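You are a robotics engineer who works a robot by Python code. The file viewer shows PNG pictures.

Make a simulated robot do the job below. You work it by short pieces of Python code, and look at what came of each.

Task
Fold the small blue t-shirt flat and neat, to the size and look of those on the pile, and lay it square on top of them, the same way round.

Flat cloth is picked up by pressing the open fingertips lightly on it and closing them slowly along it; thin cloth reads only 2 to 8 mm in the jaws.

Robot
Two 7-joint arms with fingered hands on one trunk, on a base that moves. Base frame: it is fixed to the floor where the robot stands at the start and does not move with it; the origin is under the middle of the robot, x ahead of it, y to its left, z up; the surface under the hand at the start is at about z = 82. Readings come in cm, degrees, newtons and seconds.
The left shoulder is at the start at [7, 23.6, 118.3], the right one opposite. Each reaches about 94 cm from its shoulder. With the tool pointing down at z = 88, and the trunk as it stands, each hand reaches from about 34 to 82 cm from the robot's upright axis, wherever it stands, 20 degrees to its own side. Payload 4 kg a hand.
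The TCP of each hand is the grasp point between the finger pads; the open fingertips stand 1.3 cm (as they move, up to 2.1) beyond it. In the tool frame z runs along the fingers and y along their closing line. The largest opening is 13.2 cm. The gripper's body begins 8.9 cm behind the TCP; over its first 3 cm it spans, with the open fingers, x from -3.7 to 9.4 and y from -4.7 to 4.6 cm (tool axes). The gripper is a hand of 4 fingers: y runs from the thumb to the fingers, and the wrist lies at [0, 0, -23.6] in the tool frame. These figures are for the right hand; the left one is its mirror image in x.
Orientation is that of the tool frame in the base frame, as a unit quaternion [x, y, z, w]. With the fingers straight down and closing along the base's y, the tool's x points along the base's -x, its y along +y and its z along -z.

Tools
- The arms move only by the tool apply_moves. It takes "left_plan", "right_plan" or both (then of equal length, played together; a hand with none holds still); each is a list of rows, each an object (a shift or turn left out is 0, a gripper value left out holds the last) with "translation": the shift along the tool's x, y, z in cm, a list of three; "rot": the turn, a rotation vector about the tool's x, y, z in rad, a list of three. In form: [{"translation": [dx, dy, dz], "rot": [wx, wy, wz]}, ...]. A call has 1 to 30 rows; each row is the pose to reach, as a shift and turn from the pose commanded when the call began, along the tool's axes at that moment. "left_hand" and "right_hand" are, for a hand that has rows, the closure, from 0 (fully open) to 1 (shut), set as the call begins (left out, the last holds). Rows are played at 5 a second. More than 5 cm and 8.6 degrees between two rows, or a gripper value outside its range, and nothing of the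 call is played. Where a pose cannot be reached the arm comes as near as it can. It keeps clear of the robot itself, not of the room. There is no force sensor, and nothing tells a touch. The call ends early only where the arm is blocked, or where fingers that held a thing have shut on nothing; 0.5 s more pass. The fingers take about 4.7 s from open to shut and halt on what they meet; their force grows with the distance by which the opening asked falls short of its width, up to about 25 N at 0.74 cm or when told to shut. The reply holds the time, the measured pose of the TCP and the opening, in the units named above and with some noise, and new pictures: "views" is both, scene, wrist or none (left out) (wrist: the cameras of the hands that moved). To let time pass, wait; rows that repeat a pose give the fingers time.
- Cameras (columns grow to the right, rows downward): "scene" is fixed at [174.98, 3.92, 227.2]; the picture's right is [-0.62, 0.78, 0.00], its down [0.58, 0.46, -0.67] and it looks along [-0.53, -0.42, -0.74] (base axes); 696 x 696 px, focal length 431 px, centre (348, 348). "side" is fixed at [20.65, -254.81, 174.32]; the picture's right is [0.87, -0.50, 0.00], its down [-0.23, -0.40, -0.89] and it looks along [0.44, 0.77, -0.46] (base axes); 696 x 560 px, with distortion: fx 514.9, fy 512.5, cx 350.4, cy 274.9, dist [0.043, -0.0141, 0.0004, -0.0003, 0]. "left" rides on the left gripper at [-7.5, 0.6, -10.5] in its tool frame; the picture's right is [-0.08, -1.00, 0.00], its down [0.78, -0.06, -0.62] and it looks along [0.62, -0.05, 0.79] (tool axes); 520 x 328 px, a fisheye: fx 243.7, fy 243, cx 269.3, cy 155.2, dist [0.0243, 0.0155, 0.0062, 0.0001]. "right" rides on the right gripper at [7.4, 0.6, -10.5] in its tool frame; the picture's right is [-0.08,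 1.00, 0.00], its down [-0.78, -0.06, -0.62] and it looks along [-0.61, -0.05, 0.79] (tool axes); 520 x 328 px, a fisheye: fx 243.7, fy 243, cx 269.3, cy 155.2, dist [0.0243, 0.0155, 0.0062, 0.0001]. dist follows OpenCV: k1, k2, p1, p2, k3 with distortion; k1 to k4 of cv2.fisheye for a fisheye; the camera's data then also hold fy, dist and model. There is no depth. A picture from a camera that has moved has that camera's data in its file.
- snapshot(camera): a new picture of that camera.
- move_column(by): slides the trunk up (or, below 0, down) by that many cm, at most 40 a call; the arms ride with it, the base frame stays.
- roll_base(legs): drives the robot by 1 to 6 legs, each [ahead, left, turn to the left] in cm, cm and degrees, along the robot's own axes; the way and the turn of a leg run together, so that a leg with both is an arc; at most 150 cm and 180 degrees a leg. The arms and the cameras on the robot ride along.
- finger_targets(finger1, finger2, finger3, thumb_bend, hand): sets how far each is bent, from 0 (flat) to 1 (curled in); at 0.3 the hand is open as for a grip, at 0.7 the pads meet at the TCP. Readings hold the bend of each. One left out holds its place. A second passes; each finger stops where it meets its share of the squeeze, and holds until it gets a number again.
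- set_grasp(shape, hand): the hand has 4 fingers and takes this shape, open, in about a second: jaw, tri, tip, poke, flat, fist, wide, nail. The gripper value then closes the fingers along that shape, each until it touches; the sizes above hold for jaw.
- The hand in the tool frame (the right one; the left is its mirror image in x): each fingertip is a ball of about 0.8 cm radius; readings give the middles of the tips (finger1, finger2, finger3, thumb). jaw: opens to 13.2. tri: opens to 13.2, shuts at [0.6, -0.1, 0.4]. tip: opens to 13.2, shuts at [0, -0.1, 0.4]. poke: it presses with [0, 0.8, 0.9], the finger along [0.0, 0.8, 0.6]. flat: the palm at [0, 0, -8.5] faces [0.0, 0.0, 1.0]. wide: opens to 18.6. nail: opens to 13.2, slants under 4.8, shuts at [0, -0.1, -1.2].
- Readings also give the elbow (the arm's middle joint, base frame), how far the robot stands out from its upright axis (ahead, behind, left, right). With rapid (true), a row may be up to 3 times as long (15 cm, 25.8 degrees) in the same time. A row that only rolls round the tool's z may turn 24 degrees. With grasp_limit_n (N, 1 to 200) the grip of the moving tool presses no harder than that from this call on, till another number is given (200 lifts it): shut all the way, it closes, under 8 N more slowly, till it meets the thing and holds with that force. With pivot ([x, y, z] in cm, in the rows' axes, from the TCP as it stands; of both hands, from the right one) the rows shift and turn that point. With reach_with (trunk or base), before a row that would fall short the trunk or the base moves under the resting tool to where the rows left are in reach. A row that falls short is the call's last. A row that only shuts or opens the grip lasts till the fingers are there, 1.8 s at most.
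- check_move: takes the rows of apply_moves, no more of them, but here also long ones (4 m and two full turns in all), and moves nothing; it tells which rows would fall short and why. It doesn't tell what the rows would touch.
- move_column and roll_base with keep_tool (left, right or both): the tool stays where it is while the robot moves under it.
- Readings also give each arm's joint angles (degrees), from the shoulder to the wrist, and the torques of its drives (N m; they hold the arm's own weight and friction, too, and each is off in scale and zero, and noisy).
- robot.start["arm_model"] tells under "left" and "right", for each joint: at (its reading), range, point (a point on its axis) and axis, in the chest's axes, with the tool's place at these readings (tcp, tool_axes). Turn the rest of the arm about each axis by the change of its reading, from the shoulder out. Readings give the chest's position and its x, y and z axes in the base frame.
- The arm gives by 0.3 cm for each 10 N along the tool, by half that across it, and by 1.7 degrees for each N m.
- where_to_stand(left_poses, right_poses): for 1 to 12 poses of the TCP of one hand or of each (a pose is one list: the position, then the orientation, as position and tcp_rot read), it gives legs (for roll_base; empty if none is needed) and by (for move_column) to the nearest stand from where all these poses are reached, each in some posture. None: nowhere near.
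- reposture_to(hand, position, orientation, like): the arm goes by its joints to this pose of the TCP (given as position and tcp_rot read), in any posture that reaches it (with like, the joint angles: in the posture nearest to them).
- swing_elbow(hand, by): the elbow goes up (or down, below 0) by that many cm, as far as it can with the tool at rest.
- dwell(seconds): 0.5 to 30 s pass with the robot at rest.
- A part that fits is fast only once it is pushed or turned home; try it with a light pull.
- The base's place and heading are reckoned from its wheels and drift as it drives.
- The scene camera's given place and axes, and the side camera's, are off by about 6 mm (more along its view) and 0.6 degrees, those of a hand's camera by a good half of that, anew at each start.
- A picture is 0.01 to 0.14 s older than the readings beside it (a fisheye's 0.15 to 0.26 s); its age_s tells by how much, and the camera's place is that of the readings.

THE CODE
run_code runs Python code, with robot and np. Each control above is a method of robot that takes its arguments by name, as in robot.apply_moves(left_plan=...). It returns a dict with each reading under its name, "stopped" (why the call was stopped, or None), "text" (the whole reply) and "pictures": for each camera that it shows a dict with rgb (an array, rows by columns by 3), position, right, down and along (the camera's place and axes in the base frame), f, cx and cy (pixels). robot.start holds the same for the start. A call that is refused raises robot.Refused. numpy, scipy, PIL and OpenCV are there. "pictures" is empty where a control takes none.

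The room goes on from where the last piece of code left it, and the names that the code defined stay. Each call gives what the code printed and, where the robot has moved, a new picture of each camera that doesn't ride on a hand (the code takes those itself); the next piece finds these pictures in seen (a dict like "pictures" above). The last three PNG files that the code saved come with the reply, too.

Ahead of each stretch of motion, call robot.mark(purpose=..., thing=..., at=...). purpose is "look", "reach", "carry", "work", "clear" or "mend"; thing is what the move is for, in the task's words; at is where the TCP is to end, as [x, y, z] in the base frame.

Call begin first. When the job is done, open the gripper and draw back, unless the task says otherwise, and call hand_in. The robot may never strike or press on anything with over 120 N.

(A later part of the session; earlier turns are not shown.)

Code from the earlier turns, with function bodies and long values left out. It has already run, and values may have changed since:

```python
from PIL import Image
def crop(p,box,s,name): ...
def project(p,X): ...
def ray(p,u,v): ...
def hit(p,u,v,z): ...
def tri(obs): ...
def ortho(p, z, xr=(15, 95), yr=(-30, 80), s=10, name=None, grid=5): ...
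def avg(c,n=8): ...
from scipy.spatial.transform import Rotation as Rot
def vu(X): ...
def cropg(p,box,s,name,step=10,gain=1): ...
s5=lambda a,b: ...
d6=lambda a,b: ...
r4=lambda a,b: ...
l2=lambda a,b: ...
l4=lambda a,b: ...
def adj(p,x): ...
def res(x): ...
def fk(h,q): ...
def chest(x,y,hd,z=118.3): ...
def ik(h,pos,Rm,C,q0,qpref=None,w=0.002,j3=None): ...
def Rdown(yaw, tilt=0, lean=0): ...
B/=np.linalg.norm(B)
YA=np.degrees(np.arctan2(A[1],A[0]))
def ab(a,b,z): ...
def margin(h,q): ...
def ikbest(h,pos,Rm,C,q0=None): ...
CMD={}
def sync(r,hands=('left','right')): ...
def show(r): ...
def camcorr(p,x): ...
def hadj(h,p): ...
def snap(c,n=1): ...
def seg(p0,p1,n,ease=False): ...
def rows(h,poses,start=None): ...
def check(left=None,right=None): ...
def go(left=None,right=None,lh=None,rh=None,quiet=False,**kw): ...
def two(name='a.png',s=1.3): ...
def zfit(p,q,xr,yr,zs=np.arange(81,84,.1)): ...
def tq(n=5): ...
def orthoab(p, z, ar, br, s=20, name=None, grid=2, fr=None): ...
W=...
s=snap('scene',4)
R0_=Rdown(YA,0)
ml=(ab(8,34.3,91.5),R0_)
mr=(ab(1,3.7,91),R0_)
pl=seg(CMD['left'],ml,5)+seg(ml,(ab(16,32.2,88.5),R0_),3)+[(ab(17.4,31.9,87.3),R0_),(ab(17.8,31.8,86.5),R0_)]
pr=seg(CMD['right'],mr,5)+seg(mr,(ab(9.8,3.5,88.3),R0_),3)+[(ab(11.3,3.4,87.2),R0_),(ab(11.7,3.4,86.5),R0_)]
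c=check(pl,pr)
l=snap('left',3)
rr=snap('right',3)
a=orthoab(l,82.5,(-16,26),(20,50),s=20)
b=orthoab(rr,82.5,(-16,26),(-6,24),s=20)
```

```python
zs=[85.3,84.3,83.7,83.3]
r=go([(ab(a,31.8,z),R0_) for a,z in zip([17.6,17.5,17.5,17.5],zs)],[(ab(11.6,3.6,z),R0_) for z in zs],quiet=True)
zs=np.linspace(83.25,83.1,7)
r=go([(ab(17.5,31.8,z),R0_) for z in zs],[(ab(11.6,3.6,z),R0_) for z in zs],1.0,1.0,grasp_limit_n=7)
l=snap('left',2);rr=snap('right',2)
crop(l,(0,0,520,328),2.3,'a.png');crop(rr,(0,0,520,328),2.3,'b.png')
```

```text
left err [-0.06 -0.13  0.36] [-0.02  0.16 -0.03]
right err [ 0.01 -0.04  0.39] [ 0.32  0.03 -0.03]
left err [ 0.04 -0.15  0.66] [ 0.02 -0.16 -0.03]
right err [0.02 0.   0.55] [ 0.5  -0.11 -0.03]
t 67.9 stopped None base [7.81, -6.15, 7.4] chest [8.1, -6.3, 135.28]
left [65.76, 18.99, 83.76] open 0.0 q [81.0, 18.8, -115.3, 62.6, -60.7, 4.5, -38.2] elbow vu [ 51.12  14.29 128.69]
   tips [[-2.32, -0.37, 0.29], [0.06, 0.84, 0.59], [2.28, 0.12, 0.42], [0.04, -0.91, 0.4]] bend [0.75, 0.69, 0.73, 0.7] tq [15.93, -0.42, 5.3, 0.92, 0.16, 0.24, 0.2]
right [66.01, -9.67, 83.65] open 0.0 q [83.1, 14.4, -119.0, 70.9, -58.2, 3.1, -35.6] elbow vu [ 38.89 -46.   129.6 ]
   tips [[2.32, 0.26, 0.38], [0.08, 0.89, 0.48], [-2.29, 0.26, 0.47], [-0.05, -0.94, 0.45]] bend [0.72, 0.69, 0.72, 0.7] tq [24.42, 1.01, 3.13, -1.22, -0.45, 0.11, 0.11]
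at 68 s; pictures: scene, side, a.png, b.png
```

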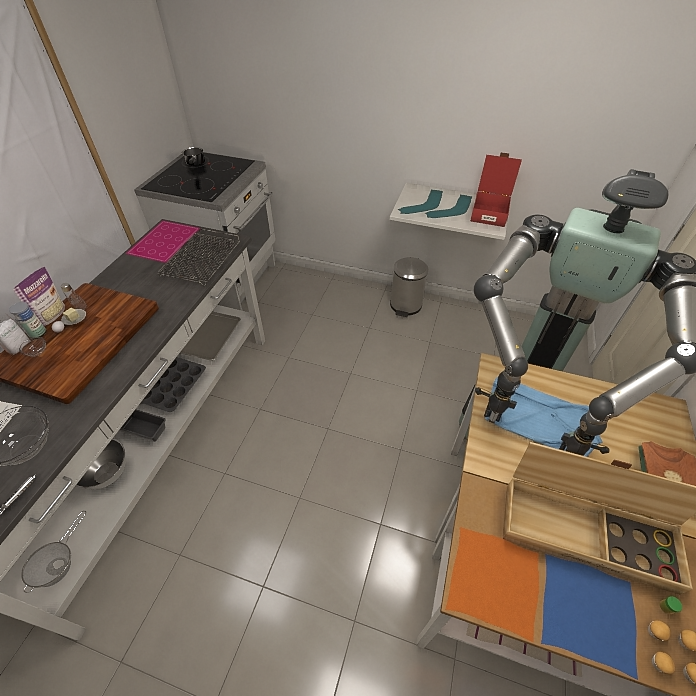

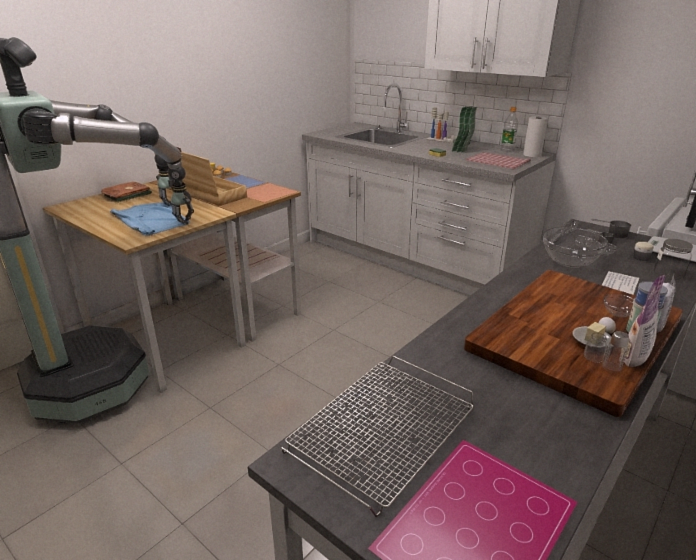

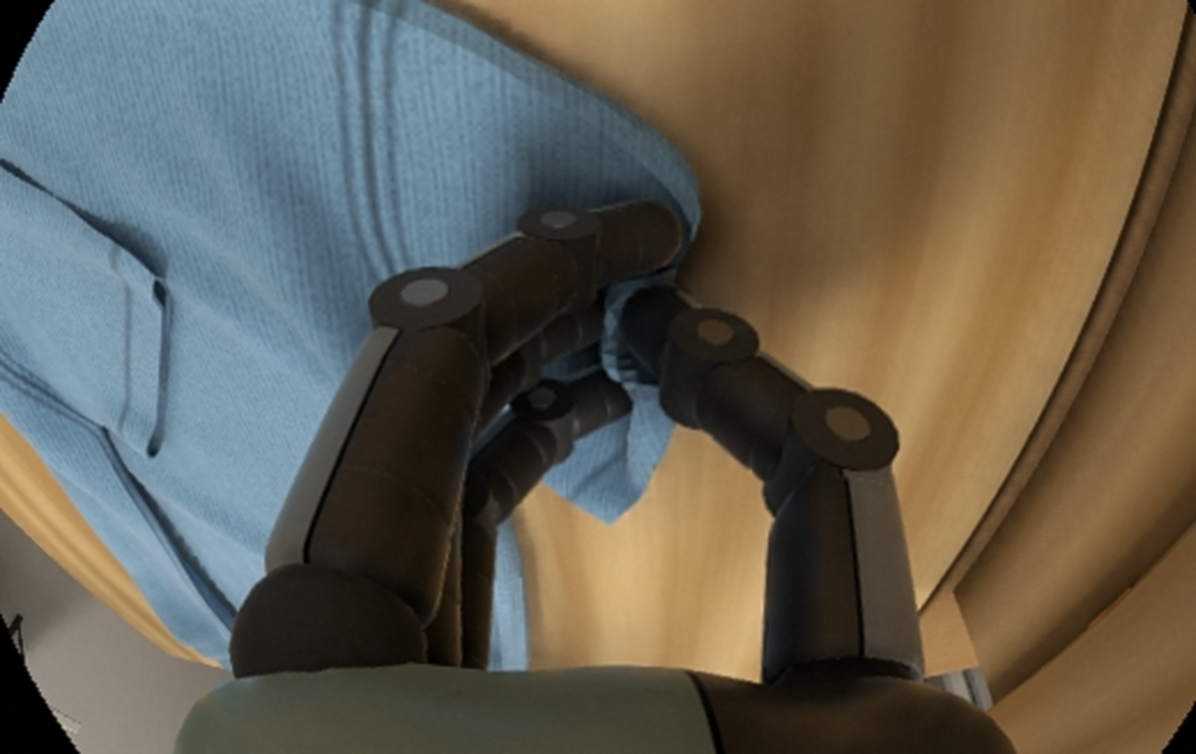

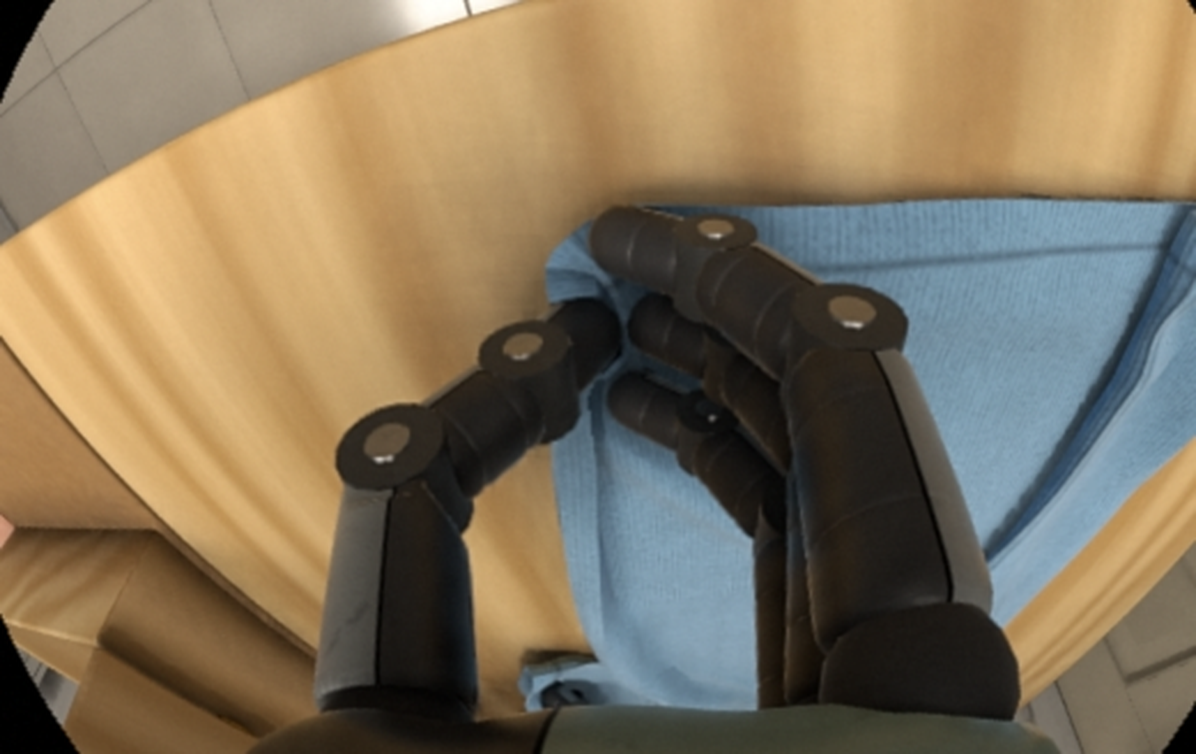

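```python
robot.mark(purpose='work',thing='small blue t-shirt',at=[round(v,1) for v in ab(-4,31.8,84.5)])
r=go([(ab(a,31.8,z),R0_) for a,z in [(17.5,84),(17.2,85.3),(16.6,86.7),(16,87.7)]],[(ab(a,3.6,z),R0_) for a,z in [(11.6,83.8),(11.5,84.6),(11.3,85.3),(11.1,85.9)]])
l=snap('left',2);rr=snap('right',2);s=snap('scene',4)
crop(l,(0,0,520,328),2.3,'a.png');crop(rr,(0,0,520,328),2.3,'b.png')
orthoab(s,82.7,(-18,24),(-6,50),s=20,name='c.png');
```

```text
left err [-0.04 -0.08  0.16] [ 0.09 -0.07 -0.03]
right err [-0.07 -0.05  0.21] [ 0.25 -0.05 -0.03]
t 69.1 stopped None base [7.81, -6.15, 7.4] chest [8.32, -6.26, 135.18]
left [64.21, 18.74, 87.86] open 0.0 q [86.1, 23.3, -114.5, 73.9, -63.7, 3.3, -33.0] elbow vu [ 51.39  16.84 131.71]
   tips [[-2.32, -0.37, 0.29], [-0.05, 1.01, 0.59], [2.25, 0.0, 0.4], [0.05, -0.76, 0.33]] bend [0.75, 0.68, 0.73, 0.7] tq [21.41, 0.25, 8.3, -0.08, -0.02, -0.01, 0.17]
right [65.43, -9.83, 86.11] open 0.0 q [86.5, 16.2, -119.0, 76.6, -59.6, 3.3, -32.7] elbow vu [ 38.79 -47.14 131.58]
   tips [[2.27, 0.2, 0.42], [0.03, 1.1, 0.6], [-2.33, 0.18, 0.39], [0.0, -0.74, 0.42]] bend [0.72, 0.68, 0.73, 0.7] tq [31.12, 1.52, 5.44, -1.39, -0.52, 0.07, 0.15]
at 69 s; pictures: scene, side, a.png, b.png, c.png
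```

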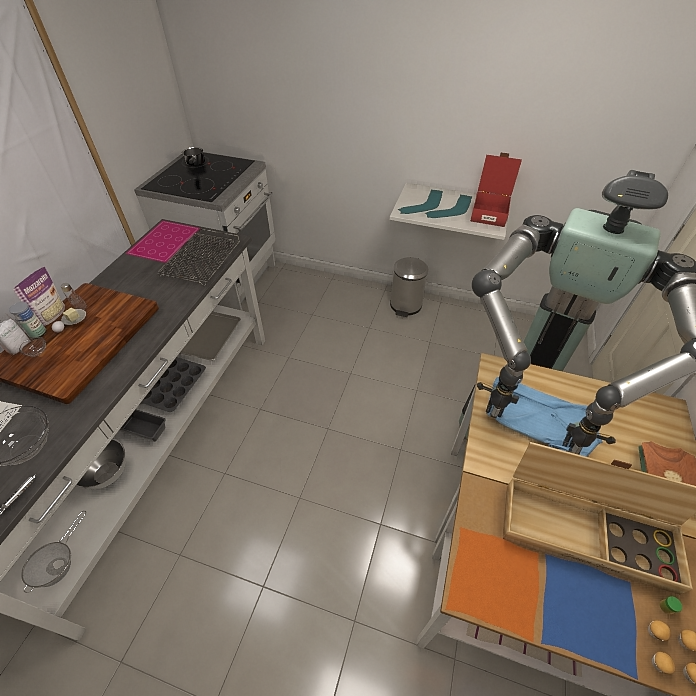

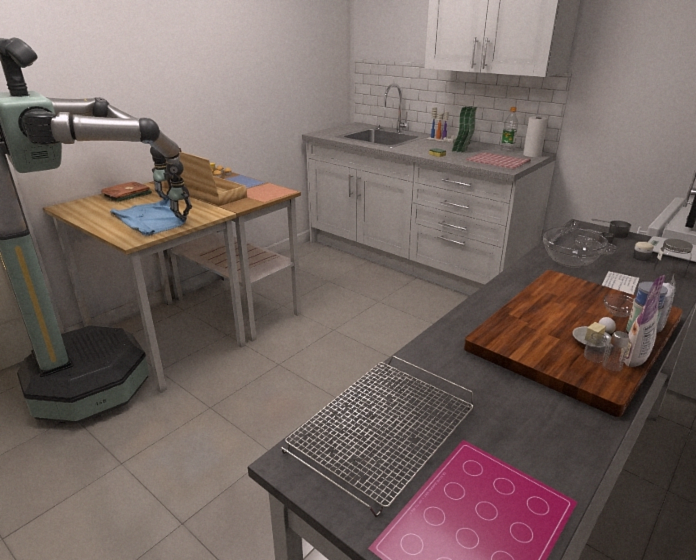

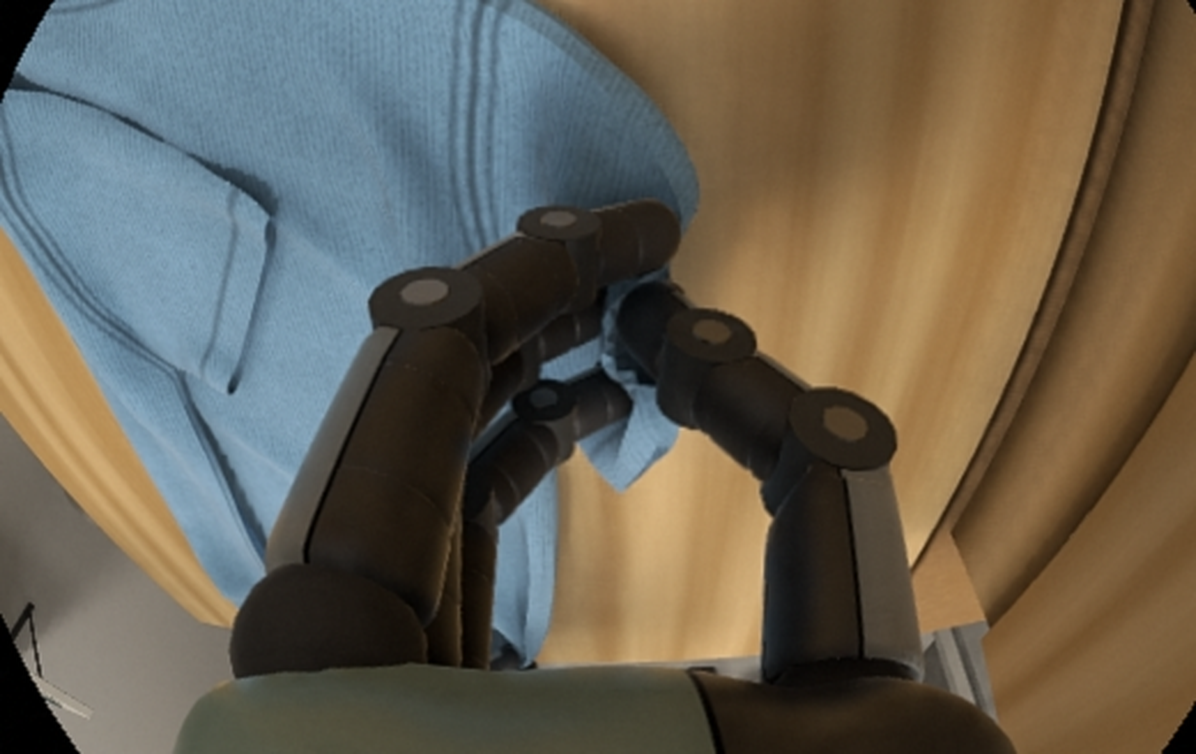

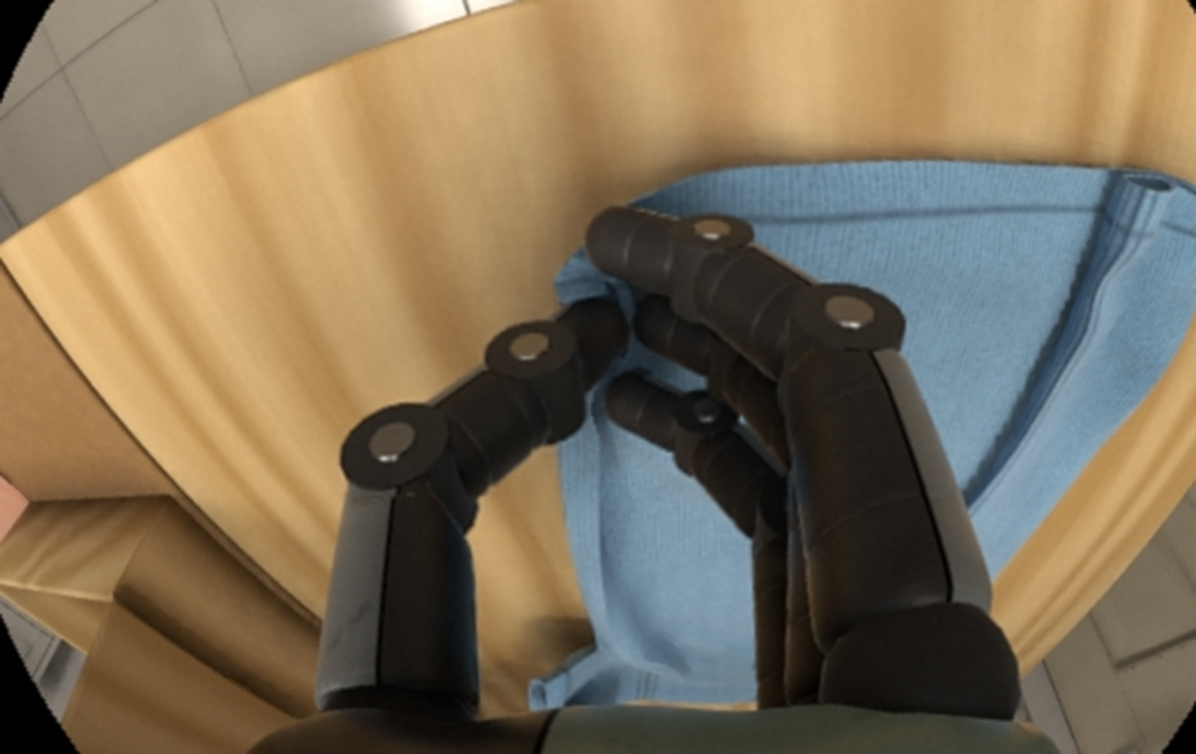

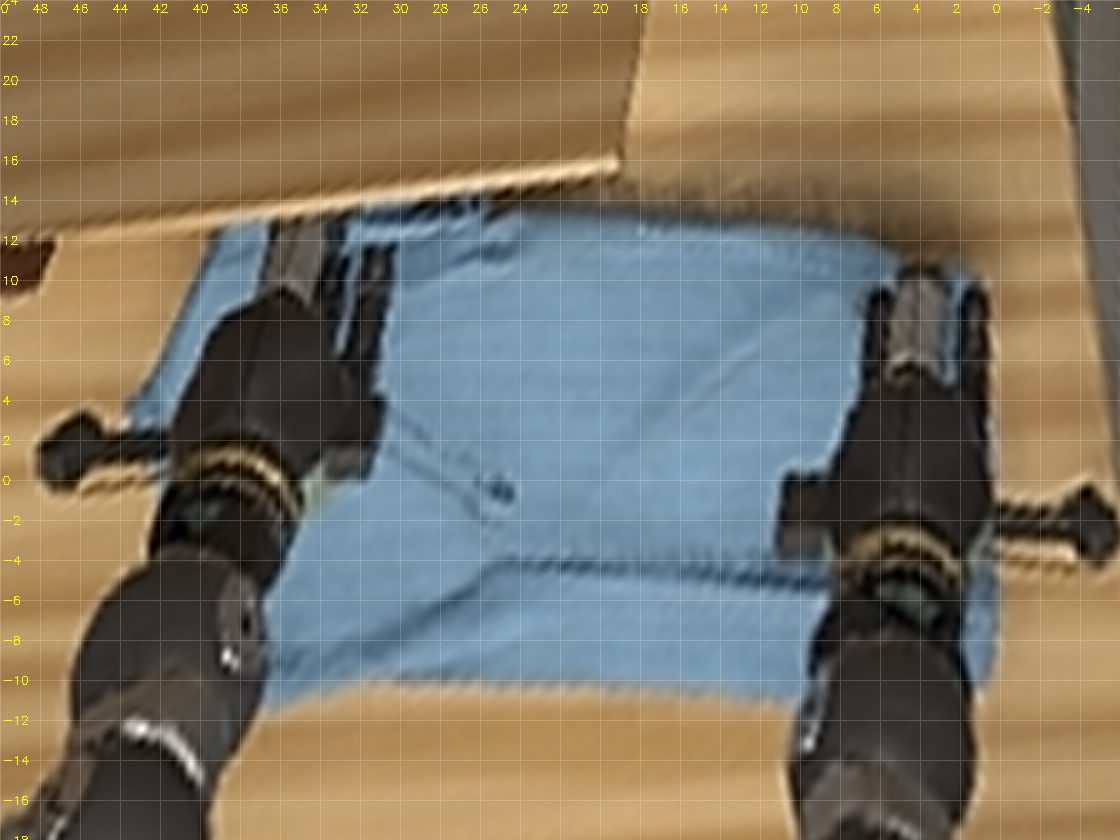

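```python
WL=[(15,89,2),(13.3,90.5,5),(11.2,91.7,8),(9,92.2,11),(6.8,92,14),(4.6,91,17),(2.5,89.5,20),(0.6,87.9,23),(-1,86.5,26),(-2,85.6,28),(-2.4,85.2,29)]
WR=[(10.7,86.4,2),(10.1,86.9,5),(9.3,87.3,8),(8.4,87.5,11),(7.4,87.5,14),(6.5,87.3,17),(5.6,86.9,20),(4.9,86.4,23),(4.3,85.9,26),(3.9,85.4,28),(3.7,85.2,29)]
pl=[(ab(a,31.8,z),Rdown(YA,t)) for a,z,t in WL]; pr=[(ab(a,3.6,z),Rdown(YA,t)) for a,z,t in WR]
c=check(pl,pr)
assert 'every row is in reach' in c['text']
r=go(pl,pr)
l=snap('left',2);rr=snap('right',2);s=snap('scene',4)
crop(l,(0,0,520,328),2.3,'a.png');crop(rr,(0,0,520,328),2.3,'b.png')
orthoab(s,82.9,(-18,24),(-6,50),s=20,name='c.png');
```

```text
every row is in reach
left fingertips at the last pose, as now bent (base frame): [[46.1, 17.2, 85.2], [45.7, 14.7, 84.2], [46.9, 12.6, 85.0], [47.1, 15.0, 85.4]]
right fingertips at the last pose, as now bent (base frame): [[58.7, -13.6, 84.9], [57.5, -11.5, 84.3], [57.7, -9.1, 84.9], [59.0, -11.2, 85.4]]
left err [-0.03 -0.09  0.11] [ 0.2   0.02 -0.15]
right err [-0.09 -0.09  0.15] [ 0.13 -0.07 -0.18]
t 72.1 stopped None base [7.81, -6.15, 7.4] chest [8.17, -6.3, 135.35]
left [46.25, 14.79, 85.31] open 0.0 q [76.4, 31.2, -123.9, 123.5, -62.3, -60.6, 3.6] elbow vu [ 49.32  22.06 126.39]
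   tips [[-2.32, -0.37, 0.29], [-0.05, 1.01, 0.59], [2.25, 0.0, 0.4], [0.05, -0.76, 0.33]] bend [0.75, 0.68, 0.73, 0.7] tq [13.7, 1.38, 6.64, 4.99, -0.01, -0.57, 0.22]
right [58.19, -11.45, 85.35] open 0.0 q [82.8, 27.9, -125.7, 112.3, -44.4, -47.8, -20.6] elbow vu [ 34.72 -53.44 129.6 ]
   tips [[2.27, 0.2, 0.42], [0.03, 1.1, 0.6], [-2.33, 0.18, 0.39], [-0.04, -0.72, 0.27]] bend [0.73, 0.68, 0.73, 0.7] tq [23.09, 1.23, 5.15, 1.41, -0.04, -0.34, 0.06]
at 72 s; pictures: scene, side, a.png, b.png, c.png
```

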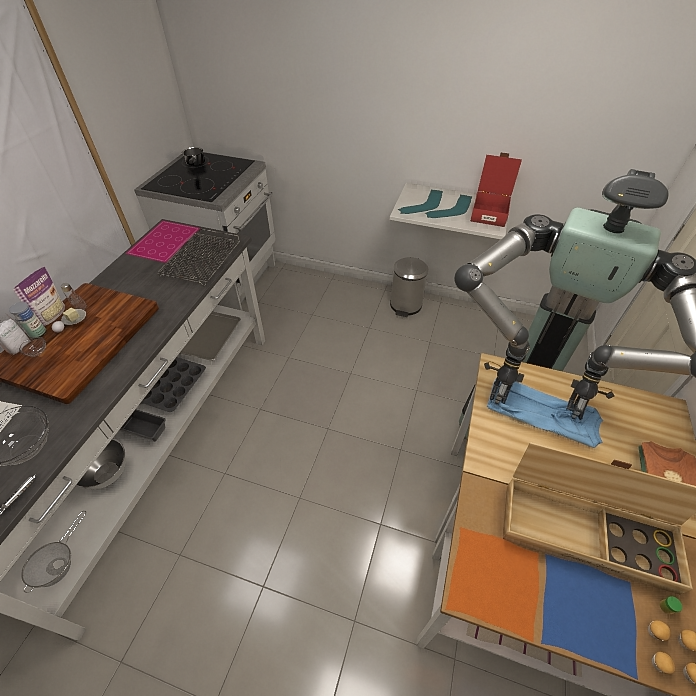

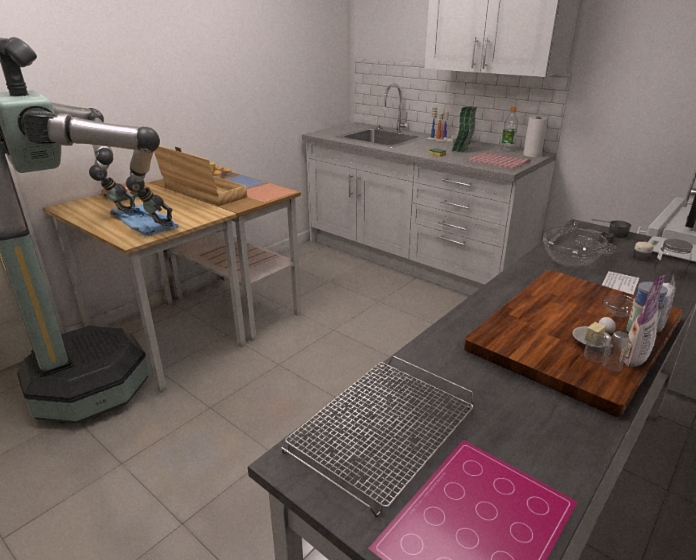

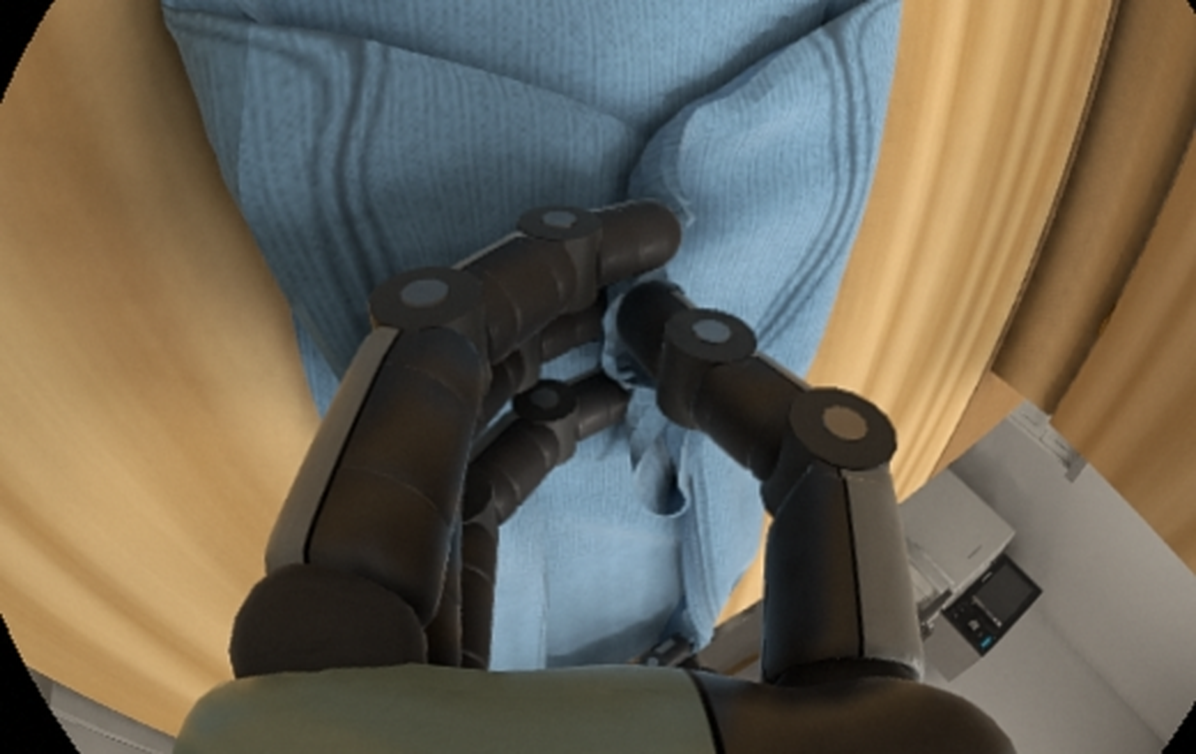

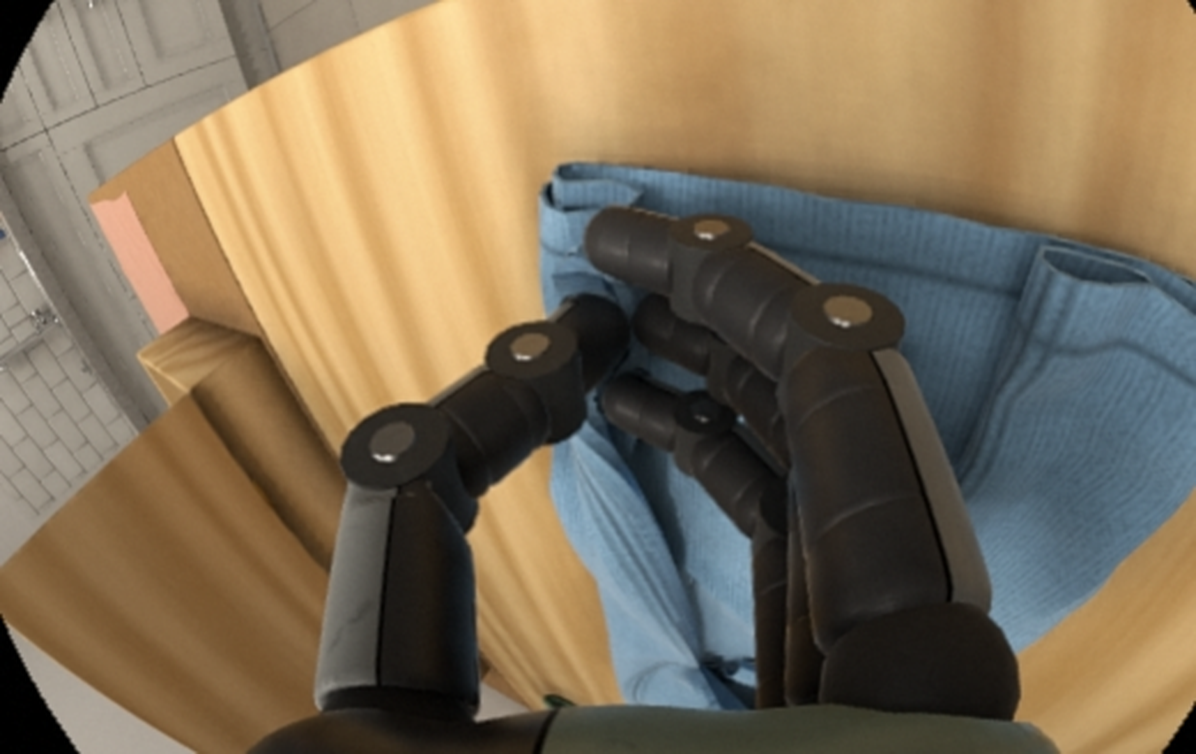

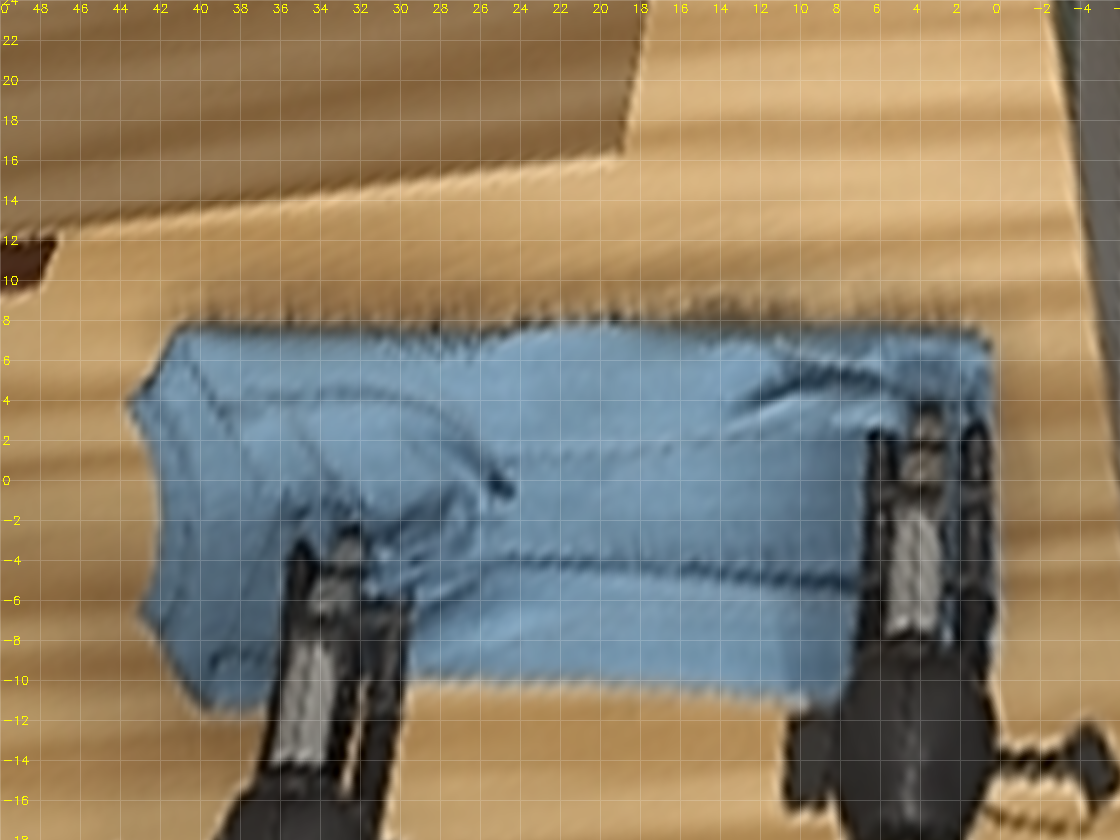

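```python
robot.mark(purpose='clear',thing='small blue t-shirt',at=[round(v,1) for v in ab(-9,31.8,93)])
WL=[(-2.4,85.3,29),(-2.5,85.4,28),(-2.8,85.4,26),(-3.5,85.4,22),(-4.6,85.3,17),(-6,85.3,12),(-7.4,85.3,8),(-8.7,85.5,5),(-9.6,86.3,3),(-10,88,2),(-9.5,90.5,1),(-8.5,93,0)]
WR=[(3.7,85.2,29),(3.7,85.2,28),(3.5,85.2,26),(3.0,85.1,22),(2.2,85.0,17),(1.2,84.9,12),(0.2,85.0,7),(-0.8,85.4,3),(-1.6,86.3,1),(-2,88,0),(-2,90.5,0),(-2,93,0)]
pl=[(ab(a,31.8,z),Rdown(YA,t)) for a,z,t in WL]; pr=[(ab(a,3.6,z),Rdown(YA,t)) for a,z,t in WR]
c=check(pl,pr)
assert 'every row is in reach' in c['text']
r=go(pl,pr,0.75,0.75)
l=snap('left',2);rr=snap('right',2);s=snap('scene',4)
crop(l,(0,0,520,328),2.3,'a.png');crop(rr,(0,0,520,328),2.3,'b.png')
orthoab(s,82.9,(-18,24),(-6,50),s=20,name='c.png');
```

```text
every row is in reach
left fingertips at the last pose, as now bent (base frame): [[40.0, 15.8, 92.8], [39.2, 13.3, 92.4], [40.7, 11.3, 92.7], [41.0, 13.7, 92.7]]
right fingertips at the last pose, as now bent (base frame): [[52.9, -14.9, 92.8], [51.5, -12.9, 92.6], [51.9, -10.4, 92.8], [53.3, -12.5, 92.9]]
left err [-0.16 -0.09  0.22] [ 0.09 -0.07 -0.19]
right err [-0.06 -0.08  0.18] [ 0.12 -0.39 -0.03]
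t 75.3 stopped None base [7.81, -6.15, 7.4] chest [8.15, -6.29, 135.29]
left [40.16, 13.48, 93.22] open 3.24 q [88.9, 36.8, -112.7, 130.7, -72.4, -15.9, 6.3] elbow vu [ 49.67  24.8  133.49]
   tips [[-2.31, 2.38, 0.45], [-0.03, 2.57, 0.48], [2.22, 2.38, 0.59], [0.03, -2.58, 0.37]] bend [0.6, 0.6, 0.6, 0.6] tq [13.8, -0.02, 7.35, 2.77, 0.01, -0.02, 0.19]
right [52.65, -12.66, 93.18] open 3.38 q [93.5, 28.6, -115.1, 113.4, -67.1, -6.8, -11.9] elbow vu [ 35.19 -53.61 135.89]
   tips [[2.3, 2.54, 0.51], [0.05, 2.38, 0.5], [-2.29, 2.47, 0.48], [-0.08, -2.58, 0.31]] bend [0.6, 0.6, 0.6, 0.6] tq [24.81, 0.94, 5.61, -0.15, -0.5, 0.11, 0.04]
at 75 s; pictures: scene, side, a.png, b.png, c.png
```

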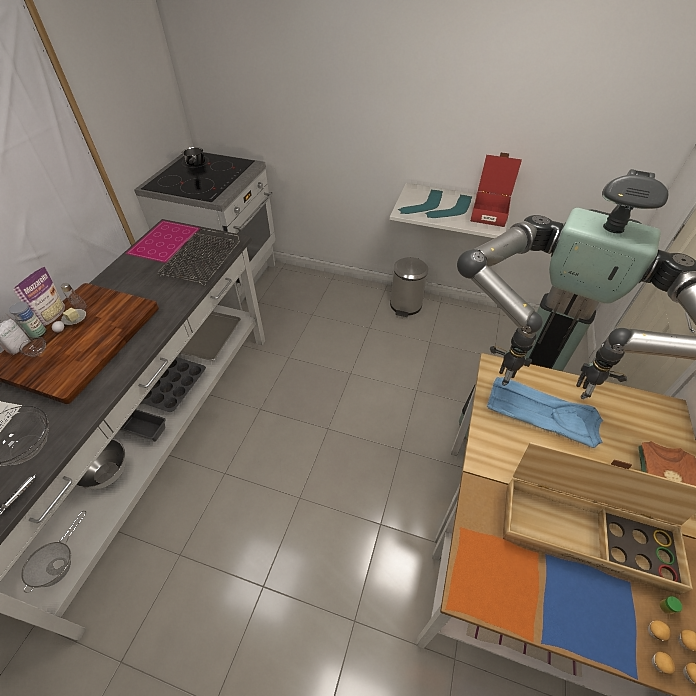

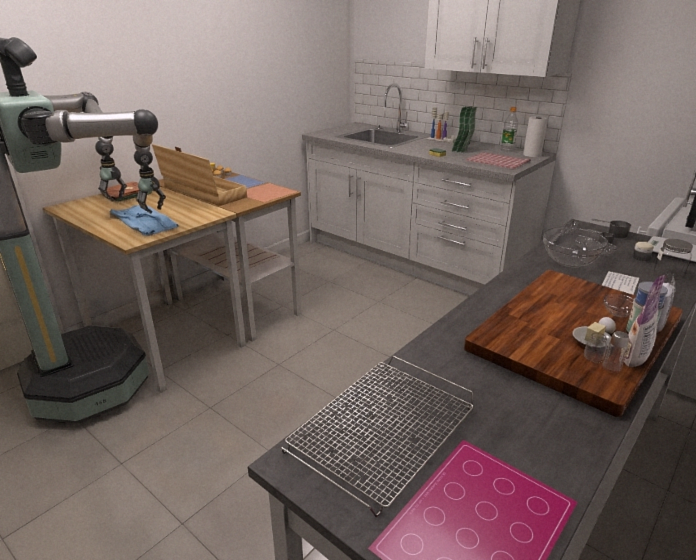

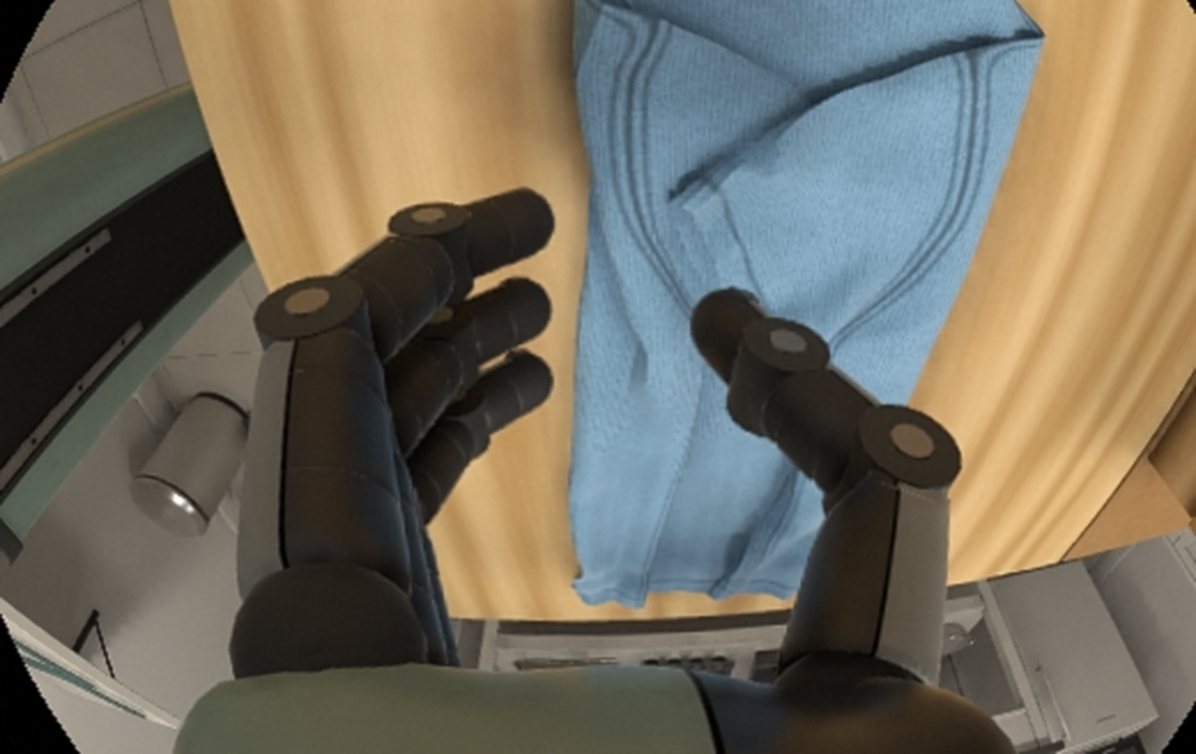

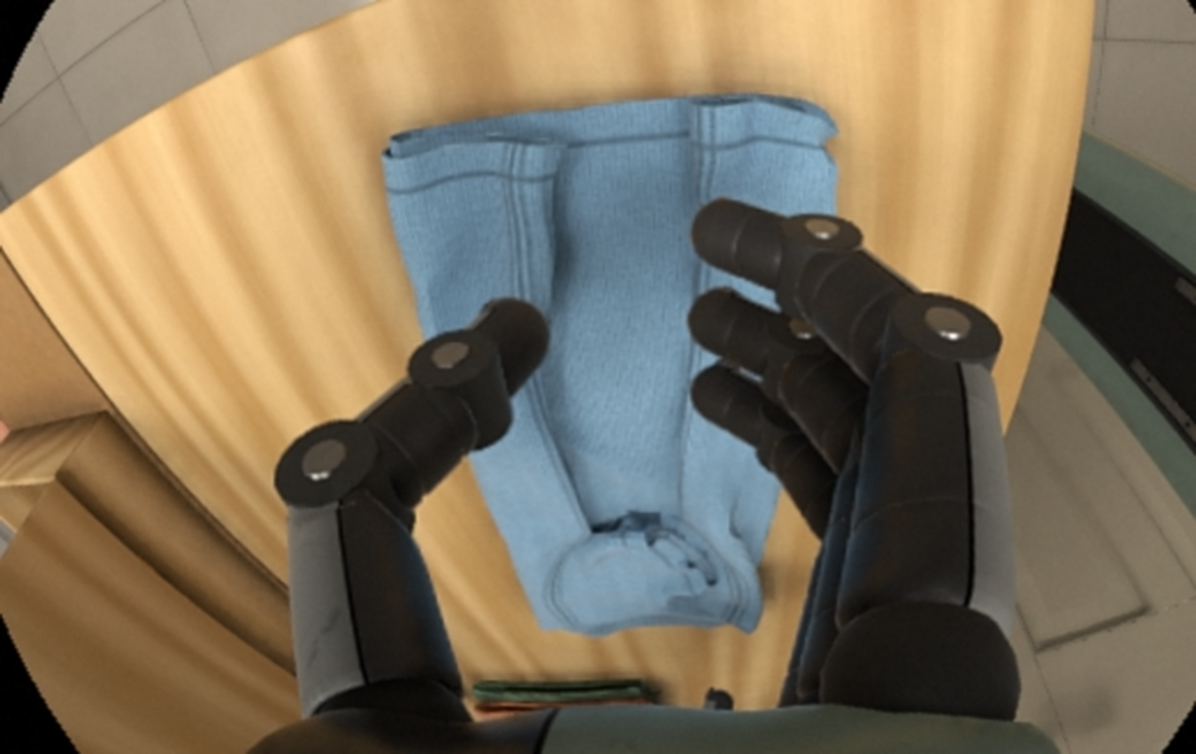

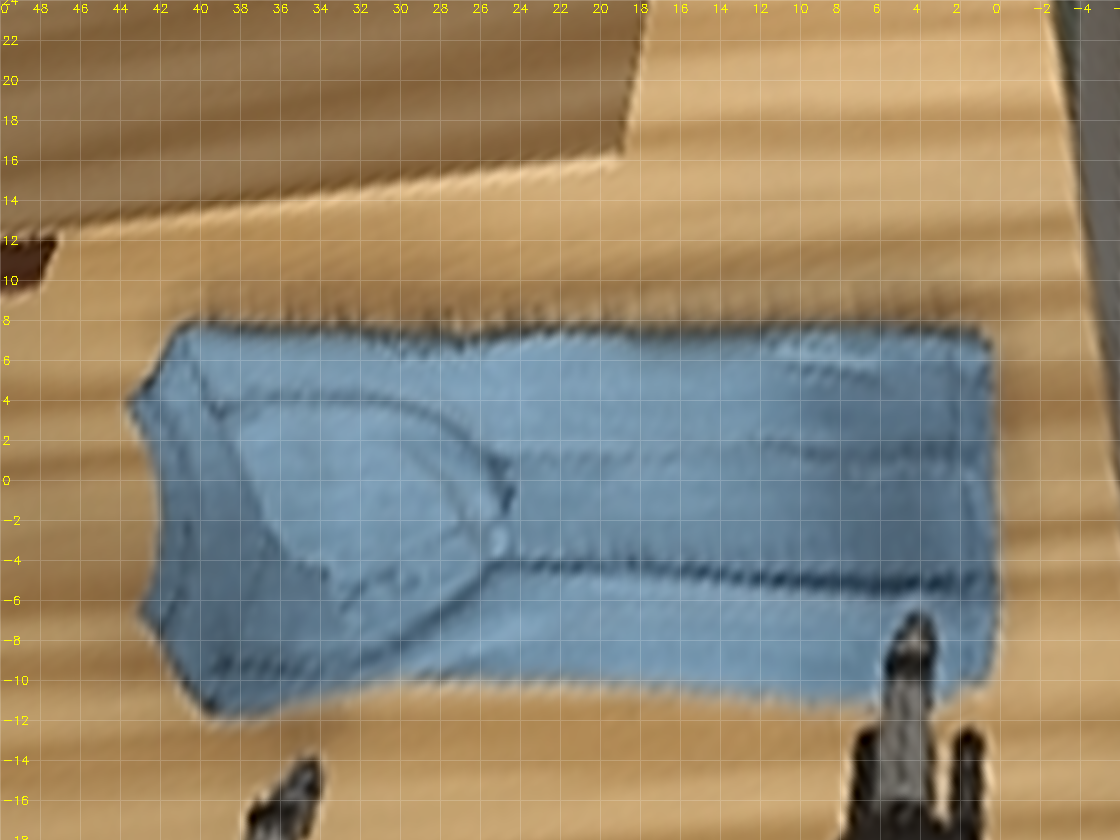

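```python
def foldpath(yaw,aL,aR,leanL,leanR,tend,t0=0):
    # lean: wrist towards +a by that many degrees
    sg=1 if yaw>0 else -1
    def R(t,ln): return Rot.from_rotvec(B*np.radians(ln)).as_matrix()@Rdown(YA+yaw,sg*t)  # t>0: fingers point to +b
    K=[(2,90,t0),(2,83.4,t0),(8,92,t0),(21,100,0),(32,92,tend/2),(38,86,tend),(44,88,0)]
    return [(ab(aL,b,z),R(t,leanL)) for b,z,t in K],[(ab(aR,b,z),R(t,leanR)) for b,z,t in K]
for nm,args in [('X',(90,-7.3,5.3,0,0,0)),('Xl',(90,-7.3,5.3,-12,8,0)),('Y',(-90,5.3,-7.3,0,0,0)),('Yl',(-90,5.3,-7.3,8,-12,0)),('Ylt',(-90,5.3,-7.3,8,-12,-20))]:
    pl,pr=foldpath(*args); print('---',nm)
    r=robot.check_move(left_plan=rows('left',pl),right_plan=rows('right',pr)); print('\n'.join(t for t in r['text'].split('\n') if 'fingertips' not in t))
l=snap('left',4);rr=snap('right',4);d=snap('side',10)
a=orthoab(l,82.9,(-16,14),(20,50),s=20);b=orthoab(rr,82.9,(-16,14),(-6,24),s=20);Image.fromarray(np.hstack([a,b])).save('a.png')
cropg(d,(90,185,200,245),10,'c.png')
```

```text
--- X
right hand would fall short: row 6, 7 (row 6: the arm would meet the other arm; short by 7.8 cm and 0.0 degrees; no clear posture reaches the last pose from here; it does with the base 0.0 cm ahead and 10.0 to the left and the trunk moved by -15.0; it does with the tool turned by [29.0, 6.0, 0.0] degrees about the base axes; with reach_with the robot looks for a place from which the rows are in reach)
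--- Xl
right hand would fall short: row 5, 6, 7 (row 5: joint 2 at its end (1 is at the shoulder); short by 1.1 cm and 0.0 degrees; no clear posture reaches the last pose from here; it does with the base 0.0 cm ahead and 20.0 to the left; it does with the tool turned by [29.0, 6.0, -4.0] degrees about the base axes; with reach_with the robot looks for a place from which the rows are in reach)
--- Y
left hand would fall short: row 1, 2 (row 1: the arm would meet the other arm; short by 8.4 cm and 22.0 degrees; another posture of the arm reaches the last pose; with reach_with the robot looks for a place from which the rows are in reach)
right hand would fall short: row 6, 7 (row 6: the arm would meet the robot's body; short by 2.3 cm and 0.0 degrees; no clear posture reaches the last pose from here; it does with the base 14.1 cm ahead and 14.1 to the left; with reach_with the robot looks for a place from which the rows are in reach)
--- Yl
left hand would fall short: row 2 (row 2: joint 2 at its end (1 is at the shoulder); short by 2.9 cm and 0.0 degrees; another posture of the arm reaches the last pose; with reach_with the robot looks for a place from which the rows are in reach)
right hand would fall short: row 6, 7 (row 6: the arm would meet the robot's body; short by 3.2 cm and 0.0 degrees; no clear posture reaches the last pose from here; it does with the base 14.1 cm ahead and 14.1 to the left; it does with the tool turned by [25.0, -16.0, 4.0] degrees about the base axes; with reach_with the robot looks for a place from which the rows are in reach)
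--- Ylt
left hand would fall short: row 2 (row 2: joint 2 at its end (1 is at the shoulder); short by 2.9 cm and 0.0 degrees; another posture of the arm reaches the last pose; with reach_with the robot looks for a place from which the rows are in reach)
right hand would fall short: row 5, 6, 7 (row 5: joint 2, 5 at its end (1 is at the shoulder); short by 1.8 cm and 1.0 degrees; no clear posture reaches the last pose from here; it does with the base 14.1 cm ahead and 14.1 to the left; it does with the tool turned by [25.0, -16.0, 4.0] degrees about the base axes; with reach_with the robot looks for a place from which the rows are in reach)
at 75 s; pictures: scene, side, a.png, c.png
```

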